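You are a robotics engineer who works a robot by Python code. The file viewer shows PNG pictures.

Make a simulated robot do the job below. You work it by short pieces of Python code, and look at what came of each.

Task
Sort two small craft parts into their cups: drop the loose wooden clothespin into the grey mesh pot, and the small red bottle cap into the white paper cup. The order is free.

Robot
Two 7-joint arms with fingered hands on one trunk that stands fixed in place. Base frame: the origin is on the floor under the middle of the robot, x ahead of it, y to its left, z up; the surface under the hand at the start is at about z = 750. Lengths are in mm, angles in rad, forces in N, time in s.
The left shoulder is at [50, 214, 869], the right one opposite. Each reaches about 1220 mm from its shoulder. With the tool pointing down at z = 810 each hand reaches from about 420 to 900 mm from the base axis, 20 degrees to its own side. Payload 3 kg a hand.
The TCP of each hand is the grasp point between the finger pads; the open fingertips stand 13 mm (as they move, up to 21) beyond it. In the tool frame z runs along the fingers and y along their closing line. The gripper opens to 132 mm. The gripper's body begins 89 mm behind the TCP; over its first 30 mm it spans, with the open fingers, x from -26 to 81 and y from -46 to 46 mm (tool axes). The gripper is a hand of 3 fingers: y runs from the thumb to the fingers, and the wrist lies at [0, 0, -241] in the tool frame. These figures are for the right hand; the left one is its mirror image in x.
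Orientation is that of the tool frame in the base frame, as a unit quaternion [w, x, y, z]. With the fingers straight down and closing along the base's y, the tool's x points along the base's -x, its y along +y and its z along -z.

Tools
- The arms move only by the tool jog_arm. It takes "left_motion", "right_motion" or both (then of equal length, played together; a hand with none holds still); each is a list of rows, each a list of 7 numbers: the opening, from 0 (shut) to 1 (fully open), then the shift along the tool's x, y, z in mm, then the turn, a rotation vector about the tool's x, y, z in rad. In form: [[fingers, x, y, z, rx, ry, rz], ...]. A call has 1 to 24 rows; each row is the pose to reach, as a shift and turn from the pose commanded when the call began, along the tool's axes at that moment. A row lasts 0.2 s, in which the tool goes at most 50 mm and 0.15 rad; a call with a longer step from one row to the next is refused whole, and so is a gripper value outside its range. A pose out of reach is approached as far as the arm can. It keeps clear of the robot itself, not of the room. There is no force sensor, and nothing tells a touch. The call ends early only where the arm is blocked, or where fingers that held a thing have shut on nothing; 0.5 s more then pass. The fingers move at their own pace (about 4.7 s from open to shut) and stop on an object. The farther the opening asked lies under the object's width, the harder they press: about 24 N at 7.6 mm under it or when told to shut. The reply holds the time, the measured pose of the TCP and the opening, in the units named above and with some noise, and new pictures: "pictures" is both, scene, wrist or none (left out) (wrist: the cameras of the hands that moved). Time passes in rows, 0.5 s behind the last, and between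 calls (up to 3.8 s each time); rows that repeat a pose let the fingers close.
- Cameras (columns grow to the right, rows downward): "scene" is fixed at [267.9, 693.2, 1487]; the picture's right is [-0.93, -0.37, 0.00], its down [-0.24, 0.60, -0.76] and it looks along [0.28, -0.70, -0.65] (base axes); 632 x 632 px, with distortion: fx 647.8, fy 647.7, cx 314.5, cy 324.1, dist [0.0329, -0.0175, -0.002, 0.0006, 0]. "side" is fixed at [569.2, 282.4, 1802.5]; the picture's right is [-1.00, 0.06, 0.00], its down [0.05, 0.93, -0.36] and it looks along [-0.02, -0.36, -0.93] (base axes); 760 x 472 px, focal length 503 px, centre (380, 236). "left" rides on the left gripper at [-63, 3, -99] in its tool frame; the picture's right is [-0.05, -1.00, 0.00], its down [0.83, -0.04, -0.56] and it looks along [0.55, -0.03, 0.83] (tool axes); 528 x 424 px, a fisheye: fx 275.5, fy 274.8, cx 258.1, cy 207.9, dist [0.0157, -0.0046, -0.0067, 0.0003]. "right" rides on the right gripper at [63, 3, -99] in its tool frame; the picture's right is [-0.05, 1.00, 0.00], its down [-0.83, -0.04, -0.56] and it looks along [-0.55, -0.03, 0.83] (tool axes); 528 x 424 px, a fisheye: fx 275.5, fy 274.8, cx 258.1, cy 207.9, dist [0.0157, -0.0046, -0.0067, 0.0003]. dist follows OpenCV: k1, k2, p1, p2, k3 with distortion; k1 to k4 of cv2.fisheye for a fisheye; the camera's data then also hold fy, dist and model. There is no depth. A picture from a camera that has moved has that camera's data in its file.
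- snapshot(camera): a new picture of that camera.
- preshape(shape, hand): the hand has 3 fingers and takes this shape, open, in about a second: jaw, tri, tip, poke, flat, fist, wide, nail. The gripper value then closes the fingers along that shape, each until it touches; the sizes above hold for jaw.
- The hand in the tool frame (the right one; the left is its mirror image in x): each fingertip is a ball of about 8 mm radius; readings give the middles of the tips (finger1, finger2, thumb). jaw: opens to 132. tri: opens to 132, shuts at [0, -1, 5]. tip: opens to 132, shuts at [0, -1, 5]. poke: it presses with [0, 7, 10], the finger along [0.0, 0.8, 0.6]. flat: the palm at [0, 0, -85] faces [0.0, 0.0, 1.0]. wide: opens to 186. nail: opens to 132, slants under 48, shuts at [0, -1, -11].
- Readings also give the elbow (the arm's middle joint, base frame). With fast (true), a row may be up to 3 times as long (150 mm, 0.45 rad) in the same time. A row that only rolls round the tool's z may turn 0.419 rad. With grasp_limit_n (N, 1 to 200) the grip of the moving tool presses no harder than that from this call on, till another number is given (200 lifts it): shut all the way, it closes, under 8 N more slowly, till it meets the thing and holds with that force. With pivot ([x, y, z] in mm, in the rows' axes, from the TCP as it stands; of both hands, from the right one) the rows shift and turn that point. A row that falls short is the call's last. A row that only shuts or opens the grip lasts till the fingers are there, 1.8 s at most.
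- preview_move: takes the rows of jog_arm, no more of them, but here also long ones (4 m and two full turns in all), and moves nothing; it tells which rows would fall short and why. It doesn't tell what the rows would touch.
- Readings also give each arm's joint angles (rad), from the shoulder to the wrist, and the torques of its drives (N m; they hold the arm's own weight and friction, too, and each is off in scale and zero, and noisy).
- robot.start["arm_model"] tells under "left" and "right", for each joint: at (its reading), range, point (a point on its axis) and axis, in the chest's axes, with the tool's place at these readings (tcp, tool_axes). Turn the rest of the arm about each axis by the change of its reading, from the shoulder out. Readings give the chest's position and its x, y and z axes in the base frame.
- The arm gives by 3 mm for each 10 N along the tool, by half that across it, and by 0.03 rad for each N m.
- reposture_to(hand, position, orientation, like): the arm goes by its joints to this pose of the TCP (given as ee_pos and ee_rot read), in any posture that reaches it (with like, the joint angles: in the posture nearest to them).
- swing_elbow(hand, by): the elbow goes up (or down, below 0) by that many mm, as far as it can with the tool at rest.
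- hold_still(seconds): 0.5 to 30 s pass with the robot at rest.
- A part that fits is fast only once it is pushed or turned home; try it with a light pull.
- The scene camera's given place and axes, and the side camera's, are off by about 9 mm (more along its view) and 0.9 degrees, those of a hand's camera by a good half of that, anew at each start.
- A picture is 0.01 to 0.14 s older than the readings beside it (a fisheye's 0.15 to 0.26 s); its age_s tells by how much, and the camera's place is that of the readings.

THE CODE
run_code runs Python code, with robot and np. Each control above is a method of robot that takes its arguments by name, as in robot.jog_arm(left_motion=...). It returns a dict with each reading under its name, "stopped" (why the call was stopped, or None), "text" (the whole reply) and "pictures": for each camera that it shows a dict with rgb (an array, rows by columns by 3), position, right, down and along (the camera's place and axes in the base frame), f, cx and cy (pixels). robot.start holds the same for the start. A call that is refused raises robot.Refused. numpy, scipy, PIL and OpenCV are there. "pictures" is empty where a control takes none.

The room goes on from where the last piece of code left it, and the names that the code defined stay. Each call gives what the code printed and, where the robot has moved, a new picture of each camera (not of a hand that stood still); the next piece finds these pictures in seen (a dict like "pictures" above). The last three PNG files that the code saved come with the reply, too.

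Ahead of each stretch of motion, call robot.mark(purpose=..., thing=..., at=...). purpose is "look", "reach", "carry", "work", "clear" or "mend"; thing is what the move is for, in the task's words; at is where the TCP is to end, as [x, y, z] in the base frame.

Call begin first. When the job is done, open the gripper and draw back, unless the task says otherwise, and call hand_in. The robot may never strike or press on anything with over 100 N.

Request:
begin()

```text
The code runs in /workdir/runs/start0.
time: 0.0
left_ee_pos: [489.9, 210.2, 1149.2]
left_ee_rot: [0.0, -0.034, 0.999, 0.0]
left_gripper_width: 132.0
left_shape: jaw
left_fingertips: [[-12.6, 74.2, 5.3], [11.9, 74.0, 4.9], [-0.4, -75.5, 3.8]]
left_joint angles: [0.044, 0.038, -0.037, 0.347, 0.073, 0.546, 1.609]
left_joint torques: [-0.08, -11.03, 1.21, -3.59, 0.07, 0.01, 0.32]
left_elbow: [242.6, 204.8, 1479.1]
right_ee_pos: [606.3, -173.0, 1123.6]
right_ee_rot: [0.0, -0.034, 0.999, 0.001]
right_gripper_width: 132.0
right_shape: jaw
right_fingertips: [[11.6, 73.6, 4.8], [-12.4, 73.6, 4.7], [0.4, -74.9, 4.4]]
right_joint angles: [-0.101, 0.145, 0.017, 0.248, -0.033, 0.571, -1.559]
right_joint torques: [-1.41, -12.34, -0.74, -3.39, -0.21, -0.11, -0.28]
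right_elbow: [356.5, -194.7, 1438.9]
chest position: [0.3, -0.1, 954.2]
chest axes: [[1.0, 0.0, 0.0], [0.0, 1.0, 0.0], [0.0, 0.0, 1.0]]
at 0 s; pictures: scene, right, left, side
```

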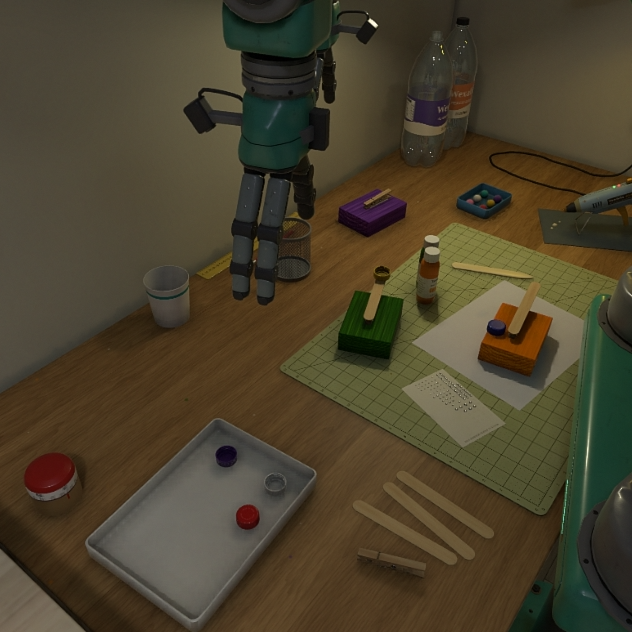

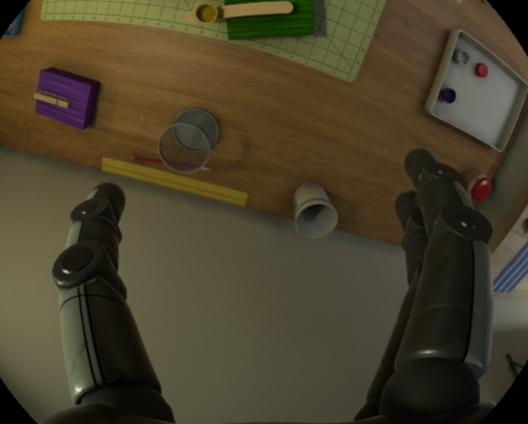

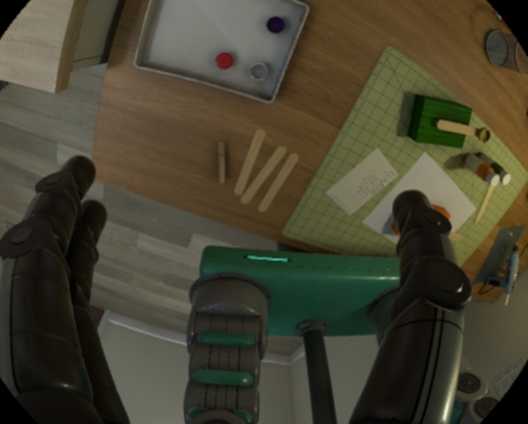

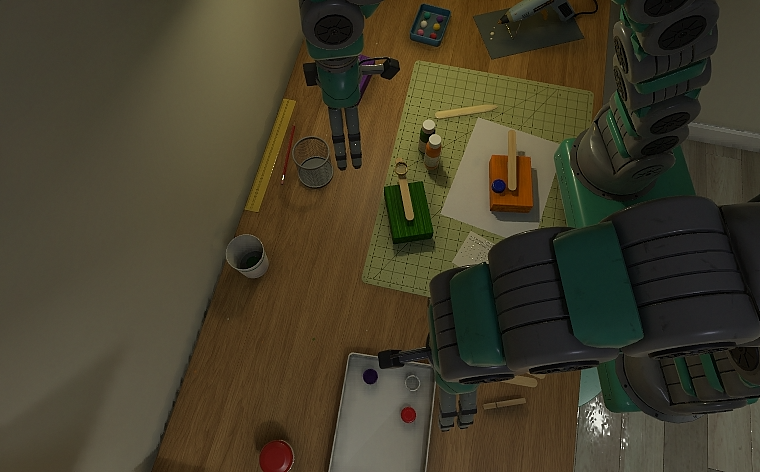

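```python
import cv2, pickle
from PIL import Image
S=robot.start
print(S.keys())
for k,p in S['pictures'].items():
    print(k,{a:(b if a!='rgb' else b.shape) for a,b in p.items()})
print(S['arm_model'])
def crop(p,box,sc,name,g=1.0):
    im=p['rgb'] if isinstance(p,dict) else p
    im=(255*(np.asarray(im)/255.)**g).astype(np.uint8)
    c=Image.fromarray(im).crop(box); c=c.resize((c.width*sc,c.height*sc),Image.BICUBIC); c.save(name); return c
P=S['pictures']
crop(P['scene'],(180,420,500,620),4,'a.png',.7)
crop(P['left'],(130,0,330,220),5,'b.png',.7)
crop(P['side'],(320,330,560,472),5,'c.png',.7)
```

```text
dict_keys(['stopped', 'text', 'time', 'left_ee_pos', 'left_ee_rot', 'left_gripper_width', 'left_shape', 'left_fingertips', 'left_joint angles', 'left_joint torques', 'left_elbow', 'right_ee_pos', 'right_ee_rot', 'right_gripper_width', 'right_shape', 'right_fingertips', 'right_joint angles', 'right_joint torques', 'right_elbow', 'chest position', 'chest axes', 'pictures', 'arm_model'])
scene {'position': array([ 267.9,  693.2, 1487. ]), 'right': array([-0.9274, -0.3741,  0.    ]), 'down': array([-0.2431,  0.6026, -0.7601]), 'along': array([ 0.2843, -0.7049, -0.6498]), 'f': 647.8, 'cx': 314.5, 'cy': 324.1, 'fy': 647.7, 'dist': array([ 0.0329, -0.0175, -0.002 ,  0.0006,  0.    ]), 'model': 'radial', 'age_s': 0.085, 'rgb': (632, 632, 3)}
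right {'position': array([ 543.9, -174.5, 1222. ]), 'right': array([-1.640e-02,  9.999e-01,  7.000e-04]), 'down': array([0.8323, 0.0133, 0.5541]), 'along': array([ 0.554 ,  0.0096, -0.8324]), 'f': 275.5, 'cx': 258.1, 'cy': 207.9, 'fy': 274.8, 'dist': array([ 0.0157, -0.0046, -0.0067,  0.0003]), 'model': 'fisheye', 'age_s': 0.205, 'rgb': (424, 528, 3)}
left {'position': array([ 552.9,  218.3, 1250.2]), 'right': array([ 1.212e-01, -9.926e-01, -5.000e-04]), 'down': array([-0.8251, -0.101 ,  0.5559]), 'along': array([-0.5519, -0.0669, -0.8312]), 'f': 275.5, 'cx': 258.1, 'cy': 207.9, 'fy': 274.8, 'dist': array([ 0.0157, -0.0046, -0.0067,  0.0003]), 'model': 'fisheye', 'age_s': 0.225, 'rgb': (424, 528, 3)}
side {'position': array([ 569.2,  282.4, 1802.5]), 'right': array([-0.9984,  0.0564,  0.    ]), 'down': array([ 0.0527,  0.9318, -0.3591]), 'along': array([-0.0203, -0.3585, -0.9333]), 'f': 503.0, 'cx': 380.0, 'cy': 236.0, 'age_s': 0.058, 'rgb': (472, 760, 3)}
{'left': {'at': [0.04451, 0.03822, -0.03648, 0.34662, 0.07278, 0.54681, 1.6085], 'range': [[-2.46091, 2.46091], [-0.41888, 0.64577], [-0.62832, 0.62832], [-0.29671, 0.64577], [-2.86234, 2.86234], [-0.68068, 0.68068], [-3.00197, 3.00197]], 'point': [[50.0, 213.8, -85.0], [58.7, 214.1, 151.2], [76.1, 212.1, 301.7], [243.1, 201.8, 527.2], [318.6, 204.1, 532.4], [490.5, 209.4, 437.4], [490.4, 209.4, 377.4]], 'axis': [[0.0, 0.0, 1.0], [-0.1334, 2.997, 0.0], [-1.9849, -0.0884, 0.2287], [-0.1441, 3.9869, 0.2902], [-0.9971, -0.031, -0.0693], [-0.0932, 2.9986, -0.0002], [0.0004, 0.0001, 1.0]], 'slides': [False, False, False, False, False, False, False], 'tcp': [490.4, 209.4, 196.1], 'tool_axes': [[-0.9976, -0.0687, 0.0004], [-0.0687, 0.9976, -0.0001], [-0.0004, -0.0001, -1.0]]}, 'right': {'at': [-0.10071, 0.14539, 0.01815, 0.24801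, -0.03351, 0.57107, -1.55875], 'range': [[-2.46091, 2.46091], [-0.41888, 0.64577], [-0.62832, 0.62832], [-0.29671, 0.64577], [-2.86234, 2.86234], [-0.68068, 0.68068], [-3.00197, 3.00197]], 'point': [[50.0, -213.7, -85.0], [82.5, -210.5, 147.5], [146.3, -205.4, 284.9], [356.9, -194.1, 486.1], [431.7, -188.0, 496.8], [605.7, -174.0, 410.8], [605.7, -174.0, 350.8]], 'axis': [[0.0, 0.0, -1.0], [-0.3016, 2.9848, 0.0], [1.8037, 0.1822, -0.8447], [-0.3406, 3.9833, 0.1319], [0.9867, 0.0797, 0.1417], [-0.2414, 2.9903, -0.0003], [-0.0002, -0.0001, -1.0]], 'slides': [False, False, False, False, False, False, False], 'tcp': [605.7, -174.0, 169.5], 'tool_axes': [[-0.9976, -0.0686, 0.0002], [-0.0686, 0.9976, -0.0001], [-0.0002, -0.0001, -1.0]]}}
at 0 s; pictures: a.png, b.png, c.png
```

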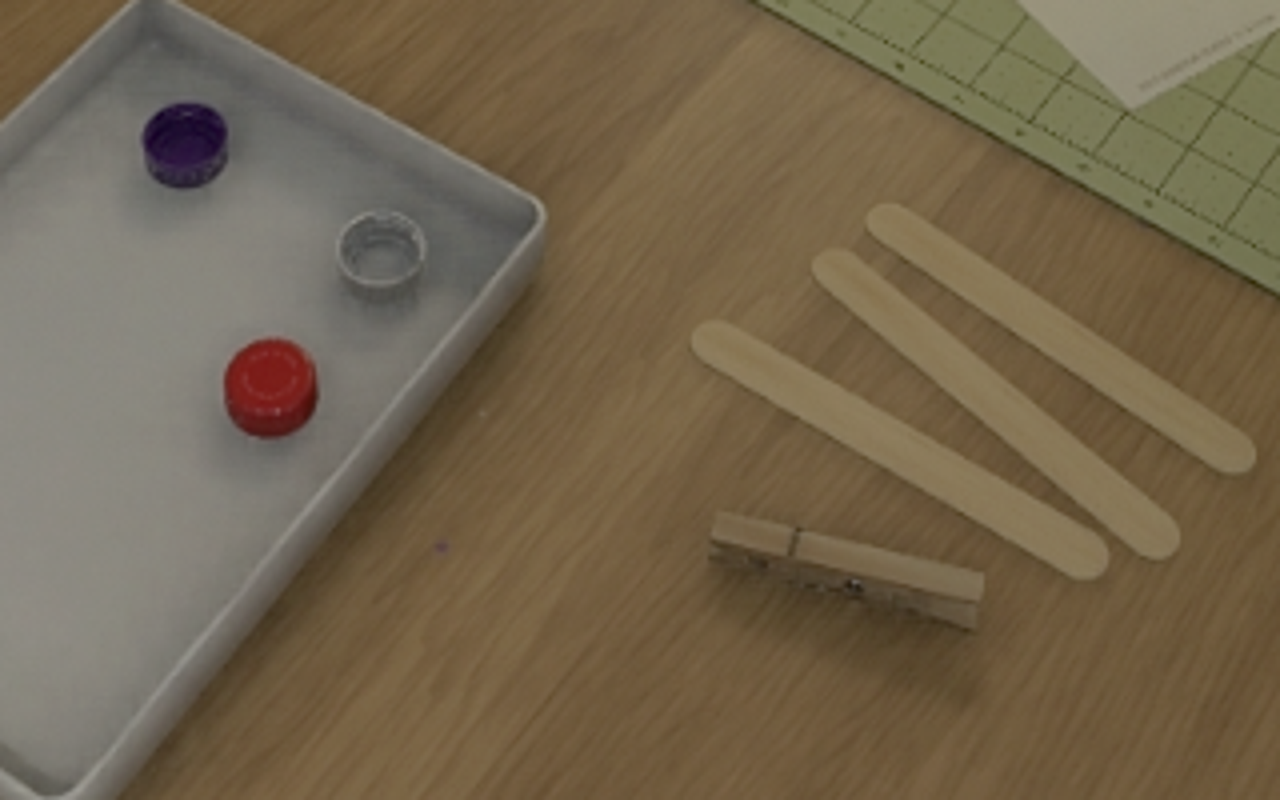

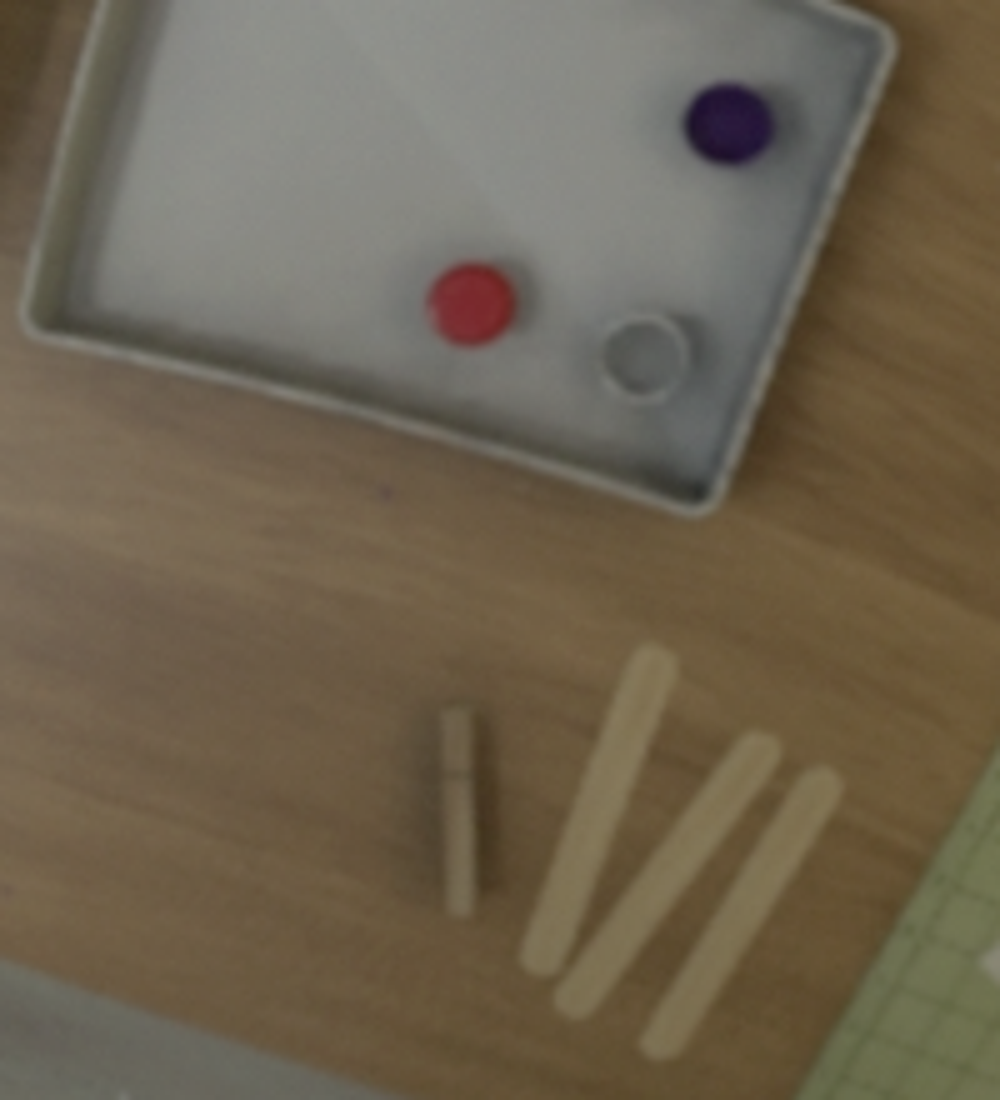

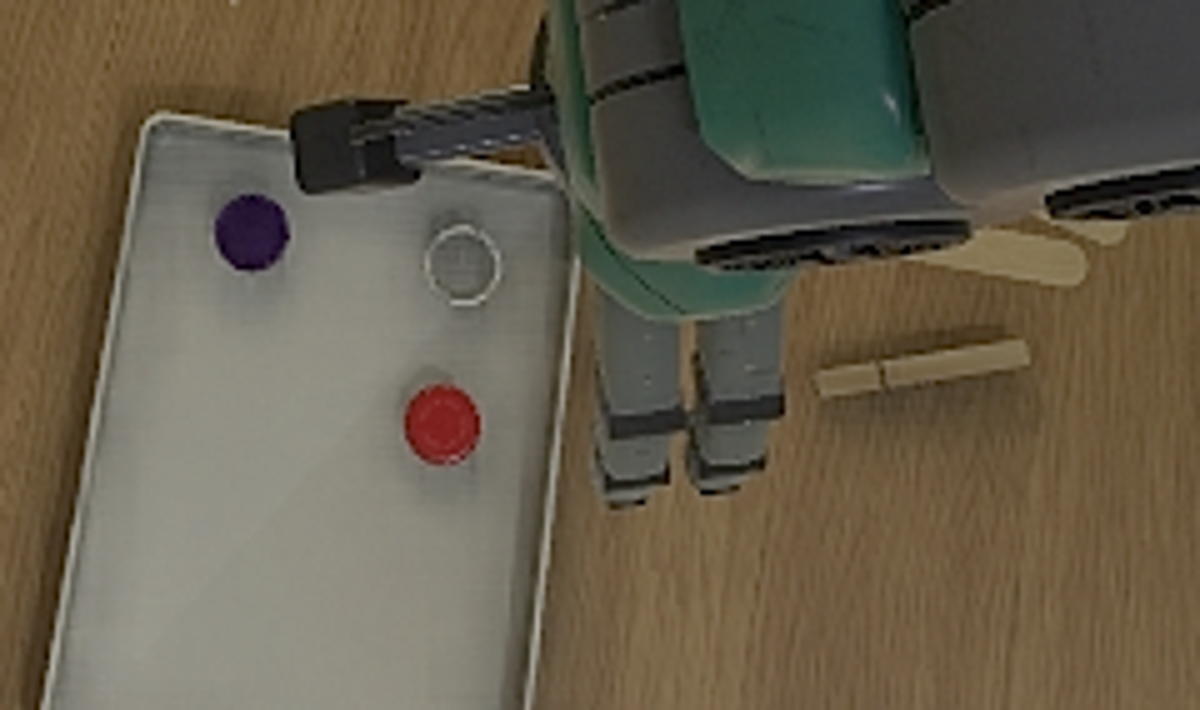

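```python
crop(P['scene'],(120,170,420,350),4,'a.png',.7)
crop(P['right'],(20,50,360,260),4,'b.png',.7)
crop(P['side'],(200,110,380,300),5,'c.png',.7)
```

```text
at 0 s; pictures: a.png, b.png, c.png
```

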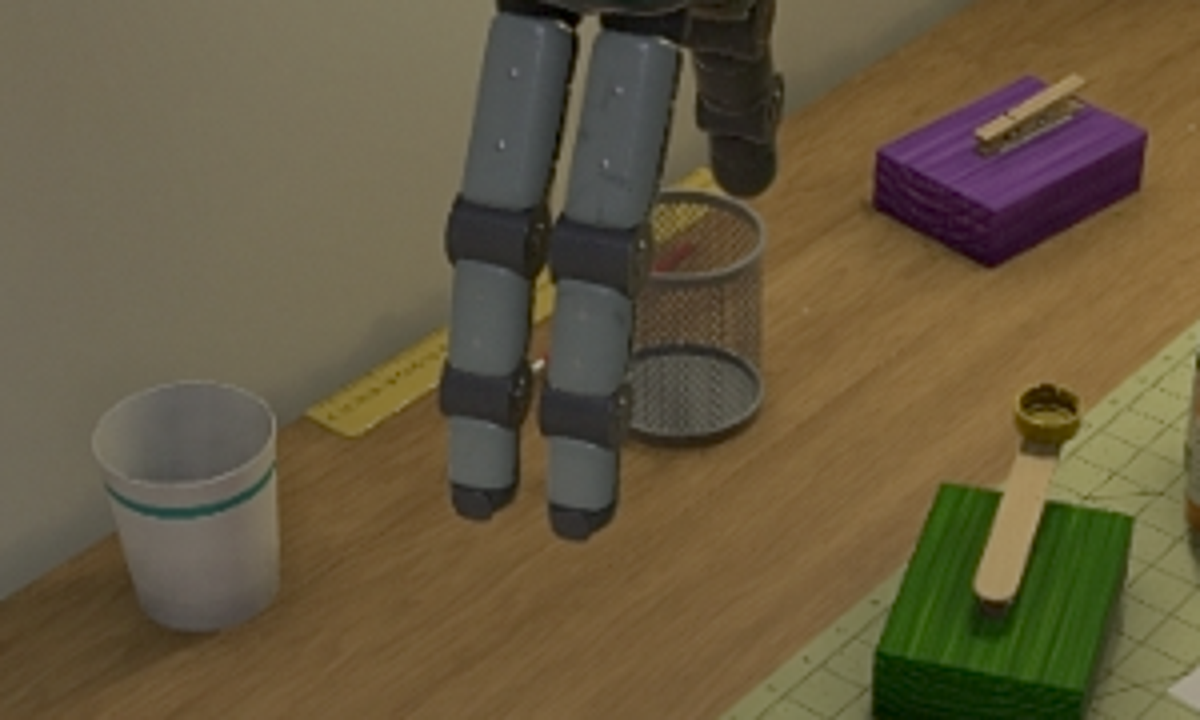

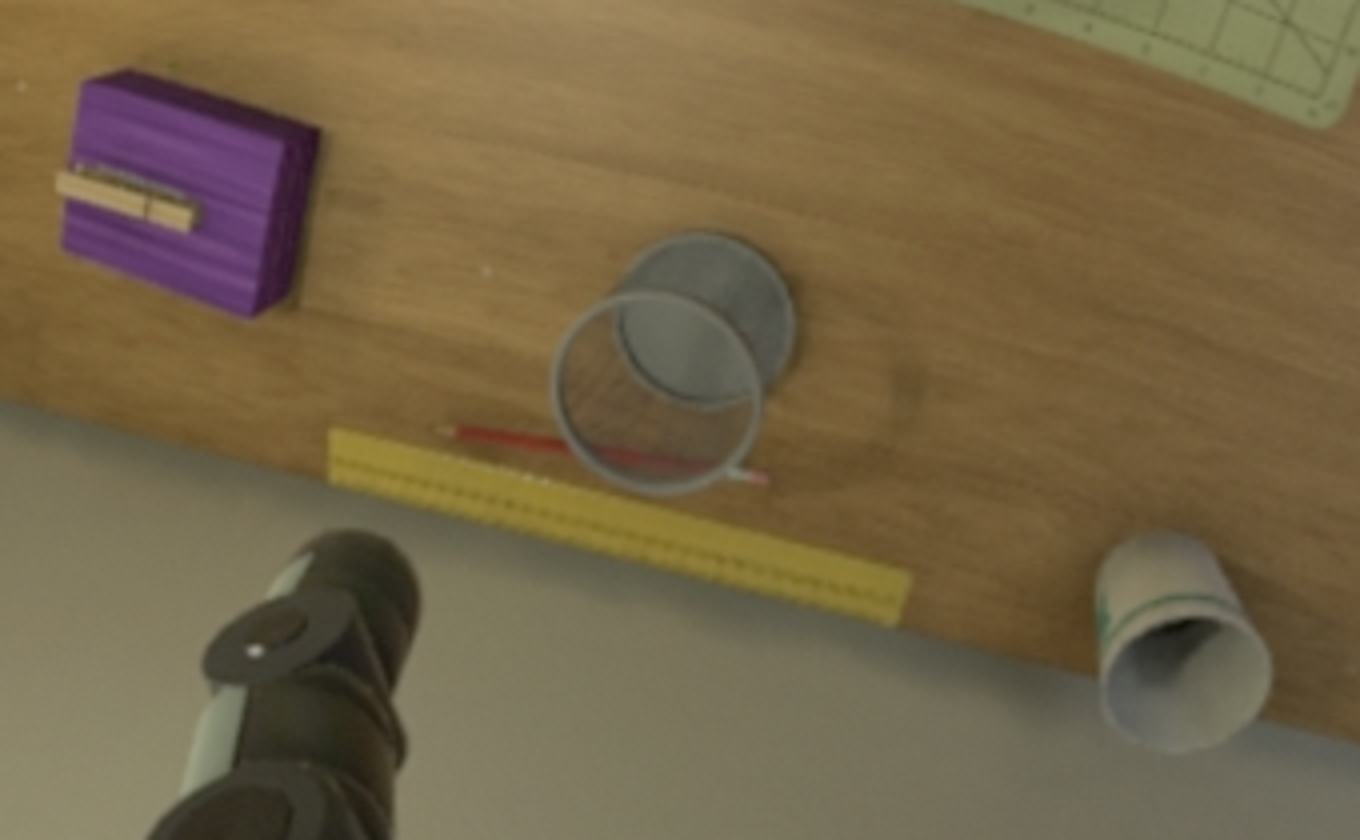

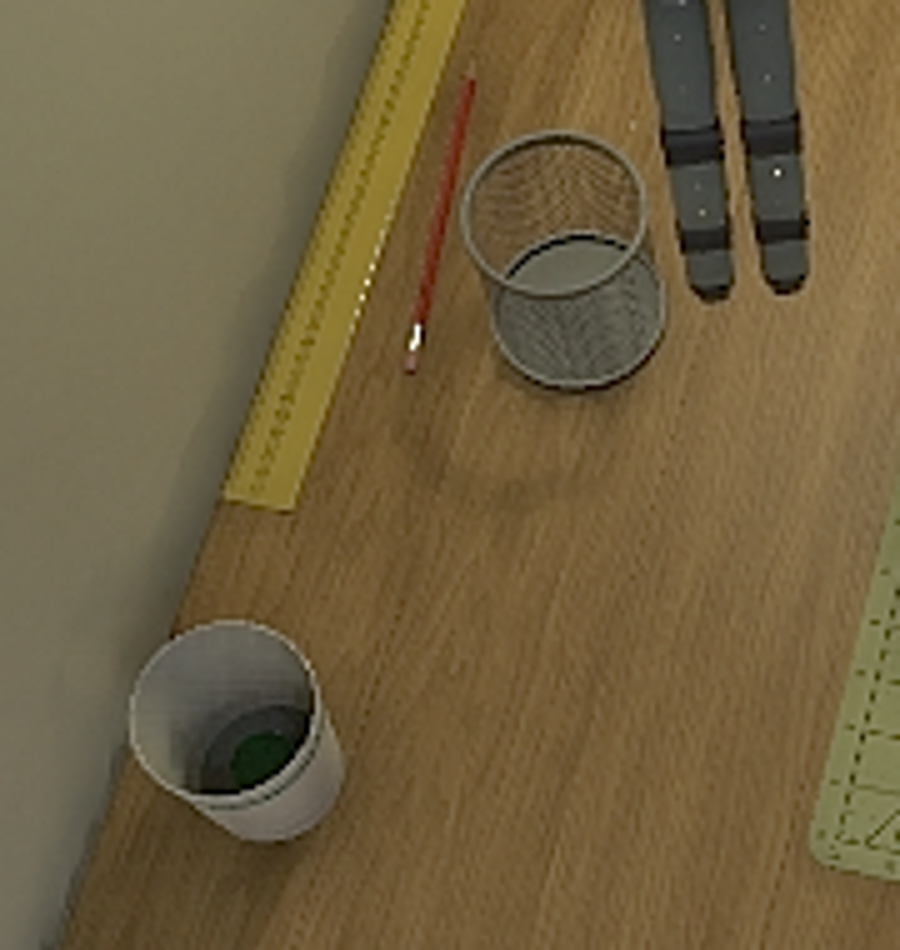

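```python
from scipy.spatial.transform import Rotation as Rot
from scipy.optimize import least_squares
def camR(p):
    M=np.array([p['right'],p['down'],p['along']]).T
    u,s,vt=np.linalg.svd(M); return u@vt
def KK(p): return np.array([[p['f'],0,p['cx']],[0,p.get('fy',p['f']),p['cy']],[0,0,1.]])
def ray_c(p,uv):
    uv=np.array(uv,float).reshape(-1,1,2)
    if p.get('model')=='fisheye': n=cv2.fisheye.undistortPoints(uv,KK(p),np.array(p['dist'],float))
    else: n=cv2.undistortPoints(uv,KK(p),np.array(p.get('dist',np.zeros(5)),float))
    n=np.c_[n.reshape(-1,2),np.ones(len(n))]; return n/np.linalg.norm(n,axis=1)[:,None]
def ray(p,uv): return ray_c(p,uv)@camR(p).T
def proj(p,X):
    X=(np.array(X,float).reshape(-1,3)-p['position'])@camR(p)
    if p.get('model')=='fisheye':
        r=np.hypot(X[:,0],X[:,1]); th=np.arctan2(r,X[:,2]); k=p['dist']
        td=th*(1+k[0]*th**2+k[1]*th**4+k[2]*th**6+k[3]*th**8)
        return np.c_[p['cx']+p['f']*td*X[:,0]/r,p['cy']+p['fy']*td*X[:,1]/r]
    return cv2.projectPoints(X,np.zeros(3),np.zeros(3),KK(p),np.array(p.get('dist',np.zeros(5)),float))[0].reshape(-1,2)
def onz(p,uv,z):
    d=ray(p,uv); return (p['position']+d*((z-p['position'][2])/d[:,2])[:,None]).squeeze()
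def tri(obs):
    A=np.zeros((3,3));b=np.zeros(3)
    for p,uv in obs:
        d=ray(p,uv)[0];M=np.eye(3)-np.outer(d,d);A+=M;b+=M@p['position']
    X=np.linalg.solve(A,b)
    return X,[np.round(proj(p,X)[0]-uv,1) for p,uv in obs]
np.set_printoptions(precision=2,suppress=True)
r=robot.snapshot(camera='scene'); print(r.keys(), r['text'][:300])
def grid(p,box,sc,name,g=.7,step=10):
    from PIL import ImageDraw
    c=crop(p,box,sc,name,g); d=ImageDraw.Draw(c)
    for x in range((box[0]//step+1)*step,box[2],step):
        X=(x-box[0]+.5)*sc; d.line([(X,0),(X,6)],fill='yellow'); d.text((X-8,8),str(x),fill='yellow')
    for y in range((box[1]//step+1)*step,box[3],step):
        Y=(y-box[1]+.5)*sc; d.line([(0,Y),(6,Y)],fill='yellow'); d.text((8,Y-5),str(y),fill='yellow')
    c.save(name)
crop(P['scene'],(0,0,632,632),2,'a.png',.7)
crop(P['right'],(0,0,528,300),3,'b.png',.7)
crop(P['left'],(0,0,528,300),3,'c.png',.7)
```

```text
dict_keys(['stopped', 'text', 'taken', 'pictures']) taken
at 0 s; pictures: a.png, b.png, c.png
```

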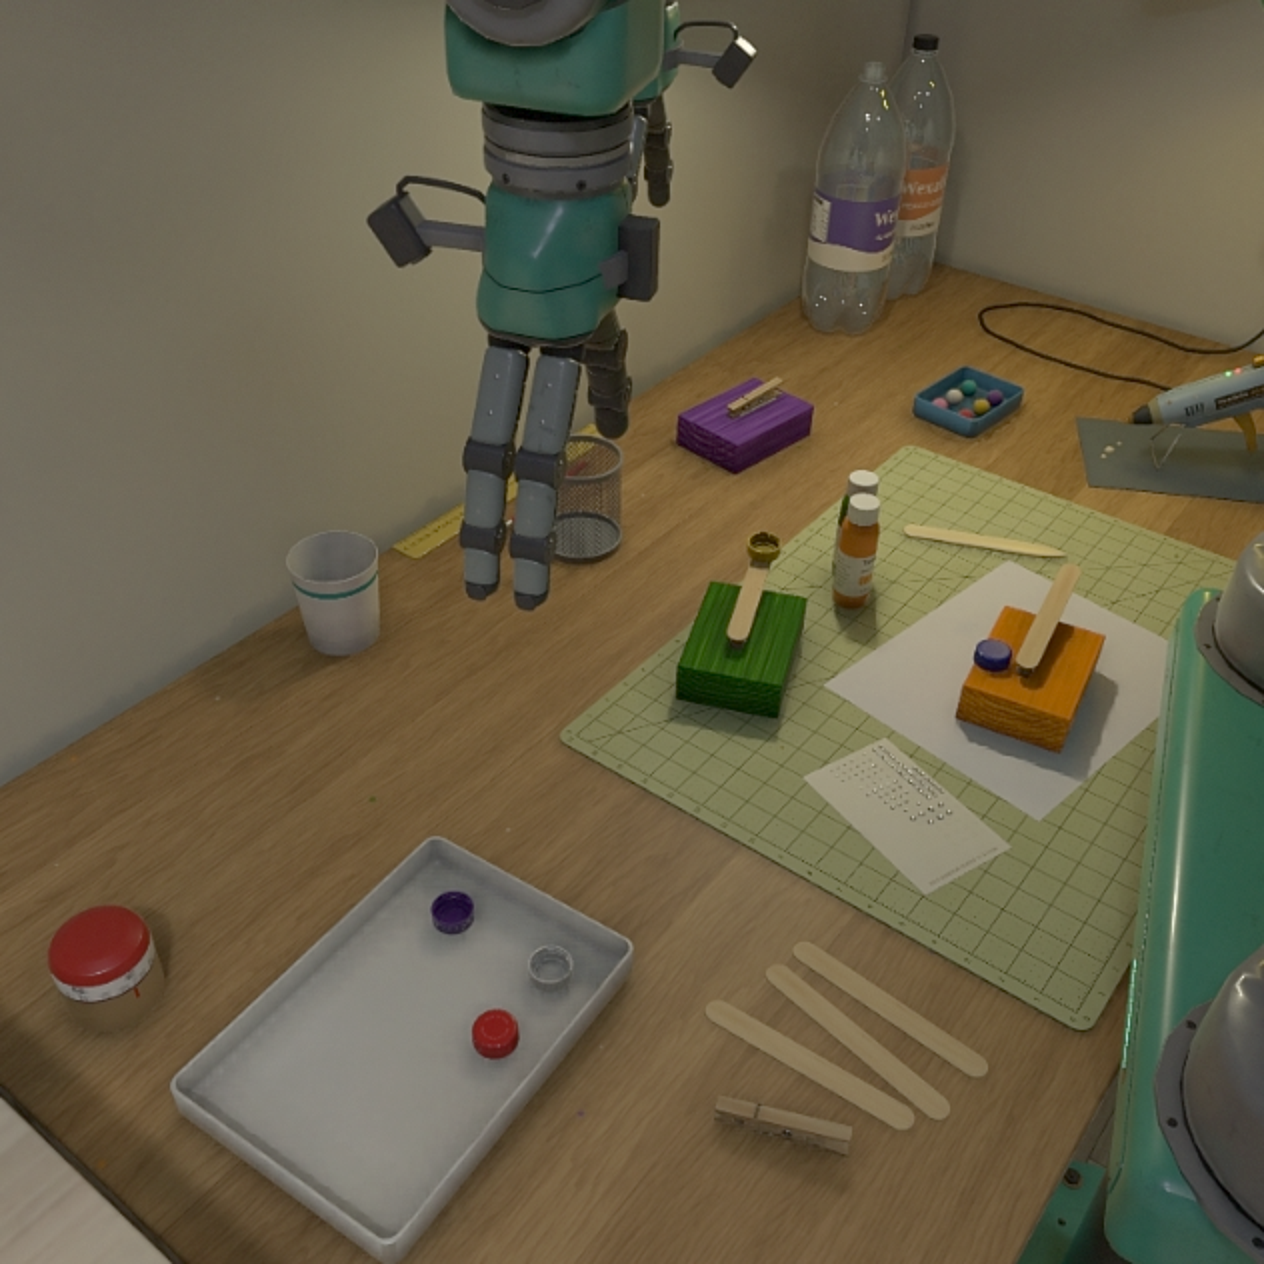

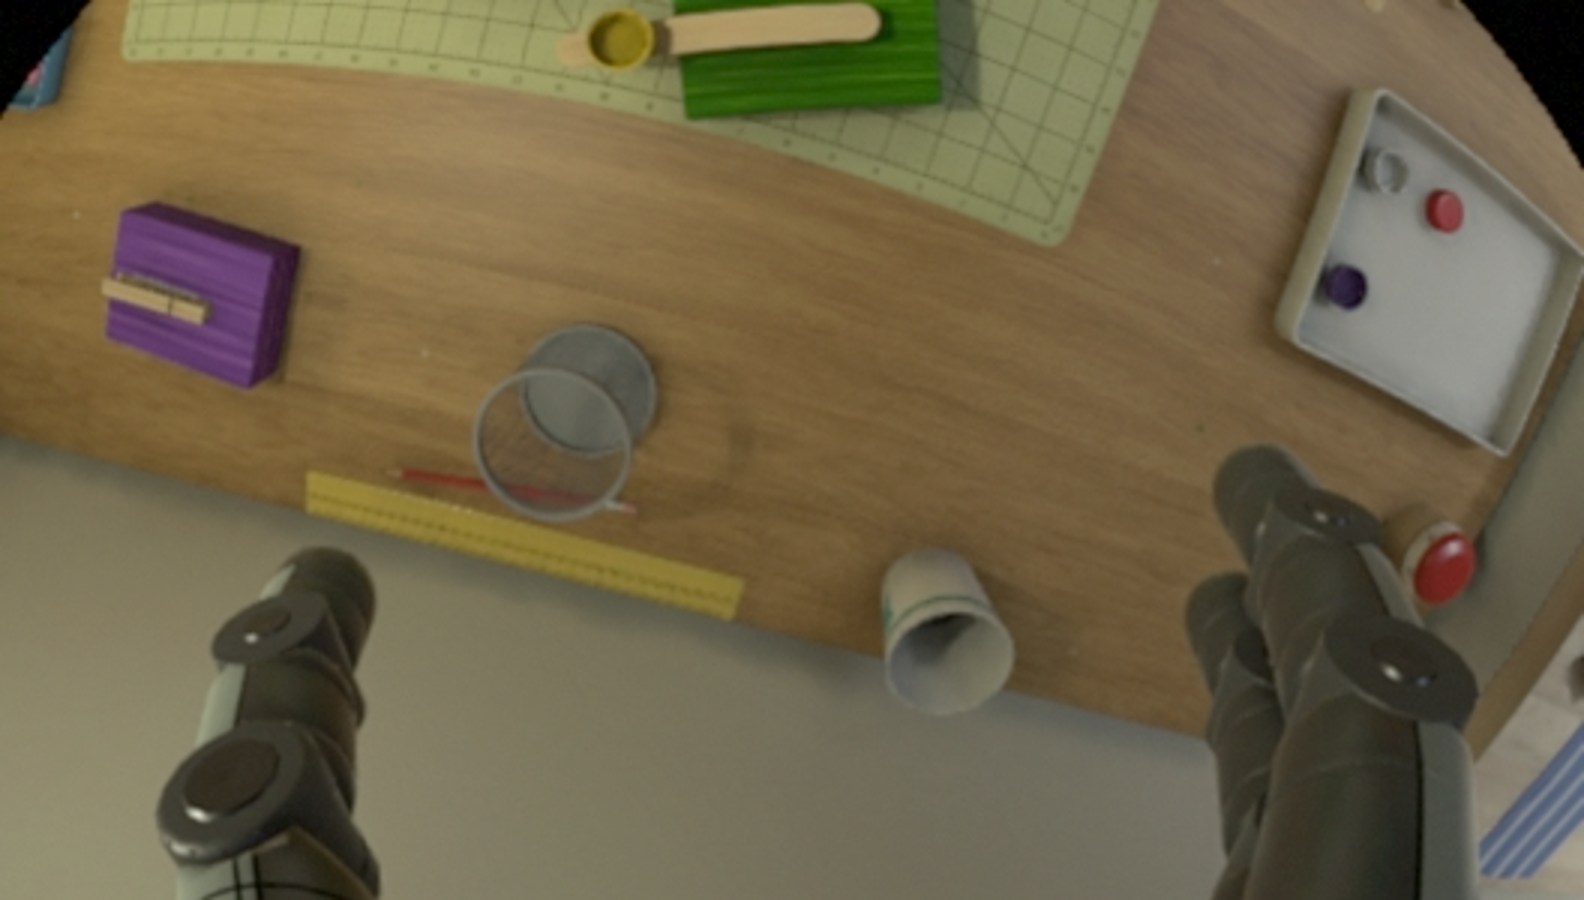

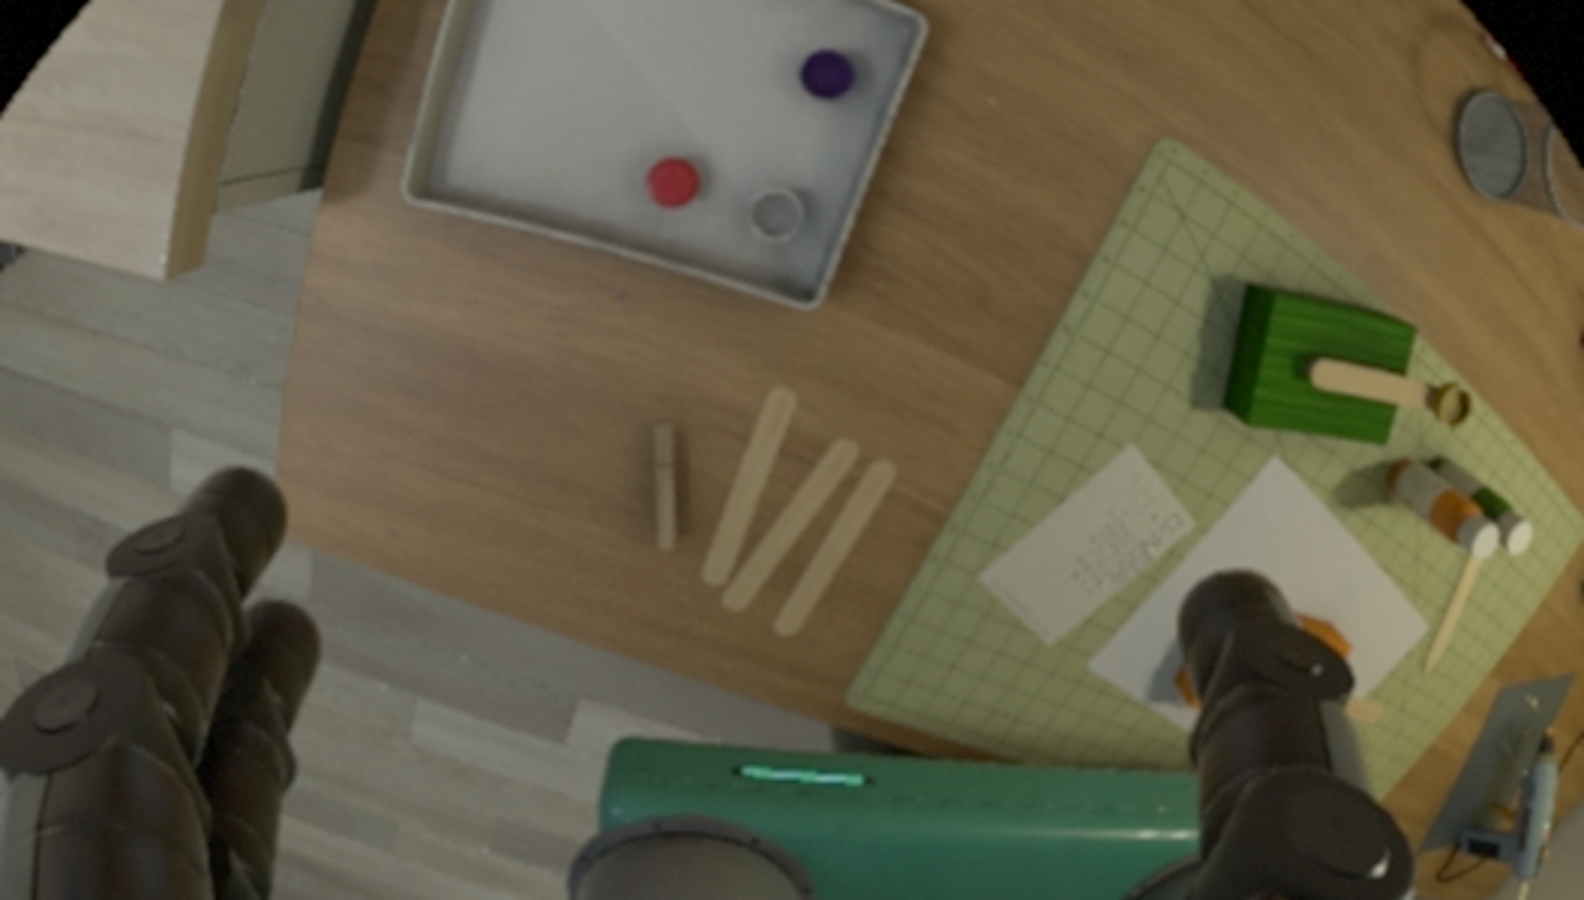

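```python
crop(P['side'],(200,0,620,240),3,'a.png',.7)
crop(P['side'],(200,200,620,472),3,'b.png',.7)
```

```text
at 0 s; pictures: a.png, b.png
```

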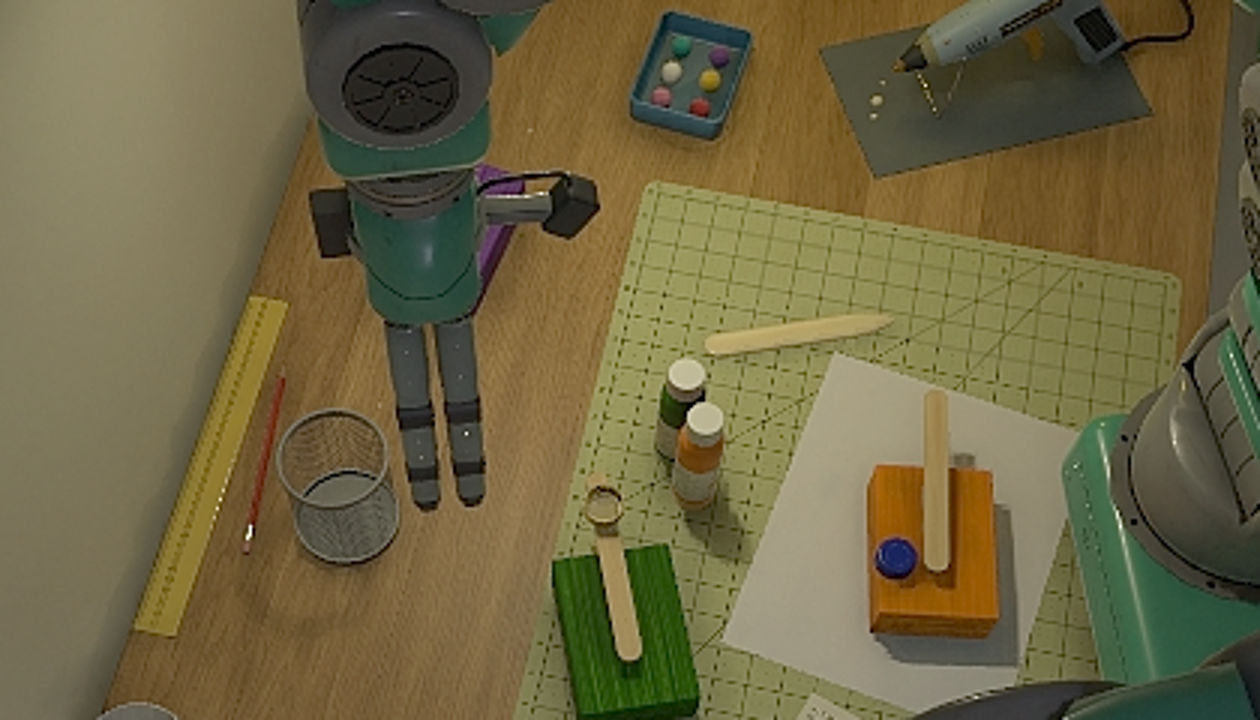

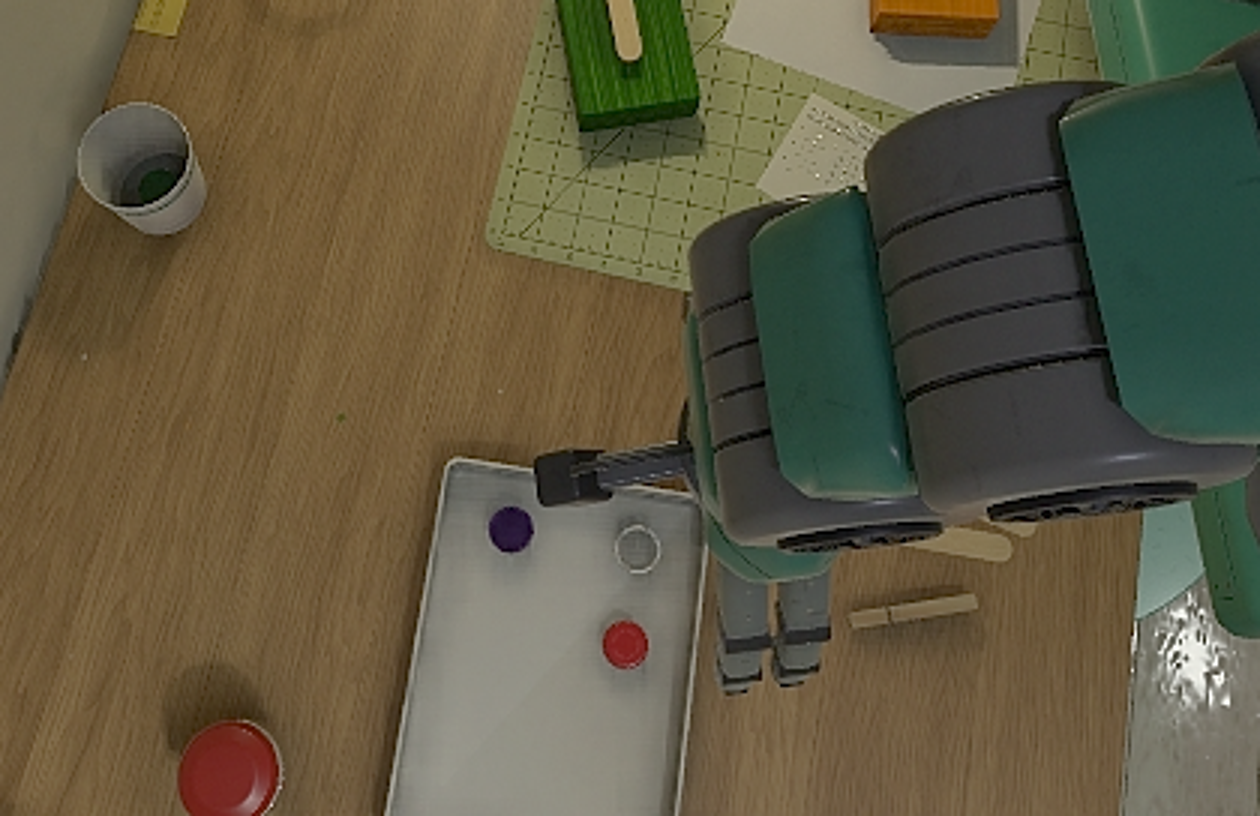

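```python
def c_(o,s): return lambda x,y:np.array([o[0]+x/s-.5,o[1]+y/s-.5])
sc2=c_((0,0),2); scT=c_((180,420),4); scC=c_((120,170),4)
sA=c_((200,0),3); sB=c_((200,200),3); sT=c_((320,330),5); sC=c_((200,110),5)
r3=c_((0,0),3); r4=c_((20,50),4); l3=c_((0,0),3); l5=c_((130,0),5)
F={
'gs':(0,dict(scene=sc2(372,799),side=sB(341,417),right=r3(1200,428))),
'ws':(0,dict(scene=sc2(508,829),side=sB(500,391),right=r3(1217,260),left=l3(991,100))),
'ws2':(0,dict(scene=sc2(218,698),side=sB(84,356),right=r3(1073,652))),
'ps':(0,dict(scene=scT(441,547),left=l5(385,492))),
'ru1':(1,dict(scene=scC(352,437),side=sC(292,511),right=r4(912,574))),
'ru2':(1,dict(scene=scC(305,412),side=sC(224,498),right=r4(897,627))),
'ru3':(1,dict(side=sA(289,302),right=r4(331,429))),
'ws3':(0,dict(side=sA(530,130),right=r4(21,86))),
'ws4':(0,dict(side=sC(633,127),right=r4(486,270),scene=scC(805,310))),
'p1':(2,dict(scene=sc2(826,685),side=sA(722,640),left=l3(1275,456))),
'p2':(2,dict(scene=sc2(1011,562),side=sA(836,353),left=l3(1428,626))),
'p3':(2,dict(scene=sc2(1039,819),left=l3(1088,665))),
'c1':(2,dict(scene=sc2(804,778),side=sB(757,186),left=l3(1132,444))),
'c2':(2,dict(scene=sc2(886,738),side=sB(814,93),left=l3(1195,524))),
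'c3':(2,dict(scene=sc2(1009,846),left=l3(1051,645))),
'c4':(2,dict(scene=sc2(927,893),left=l3(979,577))),
'red':(None,dict(scene=scT(270,376),left=l5(472,304),side=sT(442,423),right=r3(1447,211))),
'clear':(None,dict(scene=scT(381,249),left=l5(645,358),side=sT(462,265),right=r3(1388,171))),
'purple':(None,dict(scene=scT(185,135),left=l5(731,124),side=sT(251,231),right=r3(1349,287))),
'yel':(None,dict(scene=scC(1048,405),side=sA(604,504),right=r3(620,38),left=l3(1454,404))),
'potrim':(None,dict(side=sC(554,213),right=r4(657,393))),
'potbase':(None,dict(side=sC(578,310),right=r4(705,319),scene=scC(685,392),left=l3(1492,145))),
'cuprim':(None,dict(side=sC(226,709),right=r4(1186,683),scene=scC(185,434))),
'pinF':(None,dict(scene=scT(714,526),left=l5(456,708),side=sT(817,384))),
'pinR':(None,dict(scene=scT(982,587),left=l5(461,915),side=sT(1028,351))),
'pinS':(None,dict(scene=scT(796,541),left=l5(457,774),side=sT(882,375))),
'jar':(None,dict(scene=sc2(100,942),side=sB(228,772),right=r3(1446,568))),
'b1':(None,dict(scene=sc2(865,503),side=sA(705,418),left=l3(1485,540))),
'b2':(None,dict(scene=sc2(864,479),side=sA(686,374),left=l3(1519,537))),
}
for k,(z,o) in F.items():
    X,e=tri([(P[c],u) for c,u in o.items()]); print(k,X,e)
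cams=['scene','side','left','right']
def adj(p,v):
    q=dict(p); R=camR(p)@Rot.from_rotvec(v[3:]).as_matrix()
    q['position']=p['position']+camR(p)@v[:3]; q['right'],q['down'],q['along']=R.T; return q
names=list(F)
X0=np.array([tri([(P[c],u) for c,u in F[k][1].items()])[0] for k in names])
def res(x):
    out=[];C={}
    for i,c in enumerate(cams):
        v=x[6*i:6*i+6]; C[c]=adj(P[c],v); s=1 if i<2 else .55
        out+=list(v[:3]/(np.array([5,5,8])*s))+list(v[3:]/(.009*s))
    zt=x[24]; out.append((zt-750)/5); X=x[25:].reshape(-1,3)
    for k,Xk in zip(names,X):
        z,o=F[k]
        if z is not None: out.append((Xk[2]-zt-z)/.7)
        for c,u in o.items(): out+=list((proj(C[c],Xk)[0]-u)/.5)
    return np.array(out)
sol=least_squares(res,np.r_[np.zeros(24),750,X0.ravel()],loss='soft_l1',x_scale='jac')
x=sol.x; print(sol.cost,x[24]); 
for i,c in enumerate(cams): print(c,x[6*i:6*i+3],np.degrees(x[6*i+3:6*i+6]))
V={c:x[6*i:6*i+6] for i,c in enumerate(cams)}; C={c:adj(P[c],V[c]) for c in cams}
cov=np.linalg.inv(sol.jac.T@sol.jac); sd=np.sqrt(np.diag(cov))
W=dict(zip(names,x[25:].reshape(-1,3)))
for i,k in enumerate(names): print(k,W[k],sd[25+3*i:28+3*i],[np.round(proj(C[c],W[k])[0]-u,1) for c,u in F[k][1].items()])
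```

```text
gs [706.93 109.74 736.01] [array([ 9.4, -3.8]), array([-3.4,  6.9]), array([-1.6,  1.3])]
ws [594.79  97.28 736.7 ] [array([ 9. , -4.7]), array([-3.2,  6.5]), array([-2. ,  2.5]), array([-0.7,  1.3])]
ws2 [891.78  54.89 732.32] [array([ 8.6, -2.8]), array([-4.4,  6.5]), array([-1.1,  0.4])]
ps [451.43 304.91 740.71] [array([ 4.8, -1.2]), array([-1.6, -2.8])]
ru1 [ 837.71 -194.04  725.89] [array([ 7.6, -2.6]), array([-4.7,  5.7]), array([-1.2,  0.3])]
ru2 [ 869.36 -202.16  727.16] [array([ 7.2, -2.6]), array([-4.7,  5.6]), array([-1.1, -0.1])]
ru3 [ 732.69 -482.62  764.98] [array([0.4, 1.2]), array([-1.3,  0.7])]
ws3 [ 522.22 -731.31  677.64] [array([ 0.2, -0. ]), array([0. , 0.2])]
ws4 [ 676.85 -405.82  708.91] [array([-4.3,  4.5]), array([-0.2,  2.5]), array([ 8.5, -2. ])]
p1 [ 411.61 -173.5   725.32] [array([10. , -5.6]), array([-3.7,  3.3]), array([-1.9, -3.4])]
p2 [ 291.66 -426.14  728.15] [array([ 9.7, -8.7]), array([-3.7,  3.7]), array([-2.6, -3.6])]
p3 [222.93 -59.24 746.85] [array([ 5.9, -6.9]), array([-3.7, -4.6])]
c1 [397.21 -51.82 727.06] [array([10.5, -4.7]), array([-3.6,  3.8]), array([-0.9, -3.2])]
c2 [ 346.22 -122.94  729.37] [array([10.5, -5.8]), array([-3.6,  3.7]), array([-1.3, -3.5])]
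c3 [239.16 -21.44 748.38] [array([ 6.4, -6.8]), array([-3.7, -4.8])]
c4 [286.66  46.75 745.08] [array([ 6. , -5.1]), array([-3.1, -4.3])]
red [519.19 270.88 755.15] [array([ 9.9, -4.7]), array([1.5, 0.7]), array([-2.7,  7.6]), array([-1. ,  1.7])]
clear [506.57 210.91 753.63] [array([ 9.8, -4.7]), array([0.7, 0.2]), array([-2.7,  6.9]), array([-1.3,  1.7])]
purple [591.36 193.25 754.19] [array([ 9.2, -4.5]), array([0.2, 1.4]), array([-3.2,  7. ]), array([-1.6,  2. ])]
yel [ 499.55 -249.01  809.55] [array([ 9.3, -7.2]), array([-3.1,  4.5]), array([-1.2,  5.1]), array([-3.5, -0.8])]
potrim [ 685.79 -279.99  858.13] [array([0.7, 0.7]), array([-0.9,  1.2])]
potbase [ 701.01 -291.4   732.82] [array([-3.8,  4.4]), array([-1.8,  2.9]), array([ 7.2, -5.6]), array([-3.9, -0.1])]
cuprim [839.32 -64.93 816.25] [array([-4.7,  6.3]), array([-1.4, -0.2]), array([ 7.6, -3.2])]
pinF [369.26 263.8  748.34] [array([ 9.9, -4.6]), array([ 2.4, -1.8]), array([-2.5,  7.1])]
pinR [285.88 256.35 758.34] [array([10.9, -5.8]), array([ 1.9, -2.6]), array([-2.1,  7. ])]
pinS [343.72 261.54 752.73] [array([ 9.8, -4.7]), array([ 2.2, -2. ]), array([-2.3,  6.8])]
jar [769.76 331.45 795.72] [array([11.4, -4.2]), array([-3.7,  8.1]), array([-1.1,  0.7])]
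b1 [ 424.37 -303.06  839.58] [array([ 9.1, -8.3]), array([-4. ,  3.3]), array([-3.5, -3.8])]
b2 [ 434.94 -340.44  840.94] [array([ 8.9, -8.6]), array([-3.9,  3.4]), array([-3.5, -3.8])]
18.7666095462235 750.3471043520292
scene [-1.05  1.69 -2.51] [ 1.05  1.   -0.53]
side [ 0.04  1.92 -5.2 ] [-0.36 -0.13  0.08]
left [ 3.29  0.91 10.47] [0.13 0.   0.18]
right [1.04 1.58 0.4 ] [-0.13  0.2  -0.03]
gs [701.76 107.94 750.3 ] [3.09 3.06 3.58] [array([ 0.2, -0. ]), array([-0.1,  0.1]), array([0. , 0.1])]
ws [590.37  96.25 750.34] [2.83 2.93 3.57] [array([0. , 0.1]), array([0. , 0.1]), array([0. , 0.2]), array([0.2, 0.1])]
ws2 [882.08  54.17 749.98] [3.86 3.28 3.63] [array([-0. , -0.2]), array([ 0.1, -0.1]), array([0.4, 0.2])]
ps [445.4  293.85 750.42] [2.77 3.29 3.58] [array([-0. ,  0.1]), array([0.1, 0. ])]
ru1 [ 825.23 -187.62  751.41] [3.8  3.55 3.61] [array([0.2, 0.2]), array([-0.2, -0.1]), array([0.1, 0. ])]
ru2 [ 856.34 -195.84  751.65] [3.95 3.64 3.62] [array([-0.1,  0.4]), array([-0.1, -0.1]), array([-0.2, -0.2])]
ru3 [ 739.66 -485.81  751.41] [3.96 5.14 3.61] [array([-0.4,  0.2]), array([-0.2, -0.3])]
ws3 [ 528.56 -654.06  750.34] [3.97 6.35 3.61] [array([0., 0.]), array([-0.,  0.])]
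ws4 [ 664.99 -382.94  750.2 ] [3.53 4.41 3.62] [array([ 0.1, -0.3]), array([0.4, 0.2]), array([ 0.2, -0.2])]
p1 [ 408.83 -159.84  752.24] [3.08 3.4  3.61] [array([-0.1, -0.2]), array([0.3, 0.1]), array([-0. , -0.1])]
p2 [ 290.13 -409.35  752.06] [3.83 4.74 3.63] [array([-0.5, -0.5]), array([0.3, 0.1]), array([-0.2,  0.4])]
p3 [215.28 -68.94 752.4 ] [3.53 3.36 3.6 ] [array([0.1, 0. ]), array([ 0. , -0.1])]
c1 [395.43 -42.63 752.3 ] [2.96 3.07 3.6 ] [array([ 0.1, -0.2]), array([-0.,  0.]), array([-0.2, -0.1])]
c2 [ 345.25 -113.1   752.4 ] [3.15 3.27 3.6 ] [array([0. , 0.1]), array([-0.2, -0.1]), array([-0. ,  0.1])]
c3 [232.13 -31.66 752.55] [3.45 3.25 3.61] [array([0.2, 0.1]), array([ 0.1, -0.8])]
c4 [280.6   38.17 752.53] [3.2  3.12 3.61] [array([-0. ,  0.3]), array([ 0.3, -0. ])]
red [516.67 267.17 765.12] [2.73 3.23 3.62] [array([ 0., -0.]), array([-0.1, -0. ]), array([-0.1, -0.1]), array([-0. , -0.1])]
clear [504.12 208.1  764.69] [2.73 3.07 3.6 ] [array([0., 0.]), array([-0.1, -0.3]), array([-0.1, -0.3]), array([ 0.1, -0.3])]
purple [587.37 190.49 765.82] [2.79 3.07 3.61] [array([ 0.1, -0.1]), array([-0.2, -0.1]), array([ 0. , -0.1]), array([-0.1, -0. ])]
yel [ 496.42 -242.68  824.22] [3.02 3.3  3.6 ] [array([-0. ,  0.3]), array([-0.2,  0. ]), array([0.1, 0.1]), array([0.4, 0.5])]
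potrim [ 691.54 -279.8   846.28] [3.46 3.75 4.94] [array([0.1, 0.1]), array([-0.1,  0.1])]
potbase [ 691.36 -280.16  755.74] [3.41 3.83 3.99] [array([0.5, 0.2]), array([-0.2,  0. ]), array([-0.8,  0.1]), array([0.1, 0.2])]
cuprim [830.19 -63.6  833.36] [3.59 3.11 3.43] [array([-0.4,  0.1]), array([ 0.1, -0.1]), array([ 0.2, -0. ])]
pinF [367.75 261.36 761.12] [2.89 3.25 3.72] [array([-0.2,  0.1]), array([0.2, 0.3]), array([0., 0.])]
pinR [285.41 254.22 768.83] [3.1  3.26 3.68] [array([ 0.1, -0. ]), array([-0. , -0.1]), array([-0.1,  0.1])]
pinS [342.5  259.17 765.1 ] [2.96 3.25 3.72] [array([-0.4,  0.1]), array([0.1, 0.4]), array([ 0.1, -0.2])]
jar [765.47 328.17 804.94] [3.25 3.59 3.62] [array([ 0. , -0.1]), array([0.1, 0.3]), array([-0.2,  0. ])]
b1 [ 420.33 -290.47  857.91] [3.16 4.07 3.69] [array([ 0. , -0.2]), array([ 0., -0.]), array([-0.2, -0.1])]
b2 [ 430.45 -327.58  859.  ] [3.22 4.3  3.76] [array([ 0. , -0.2]), array([ 0.2, -0. ]), array([-0.1, -0.3])]
at 0 s; pictures: none, as the robot has not moved
```

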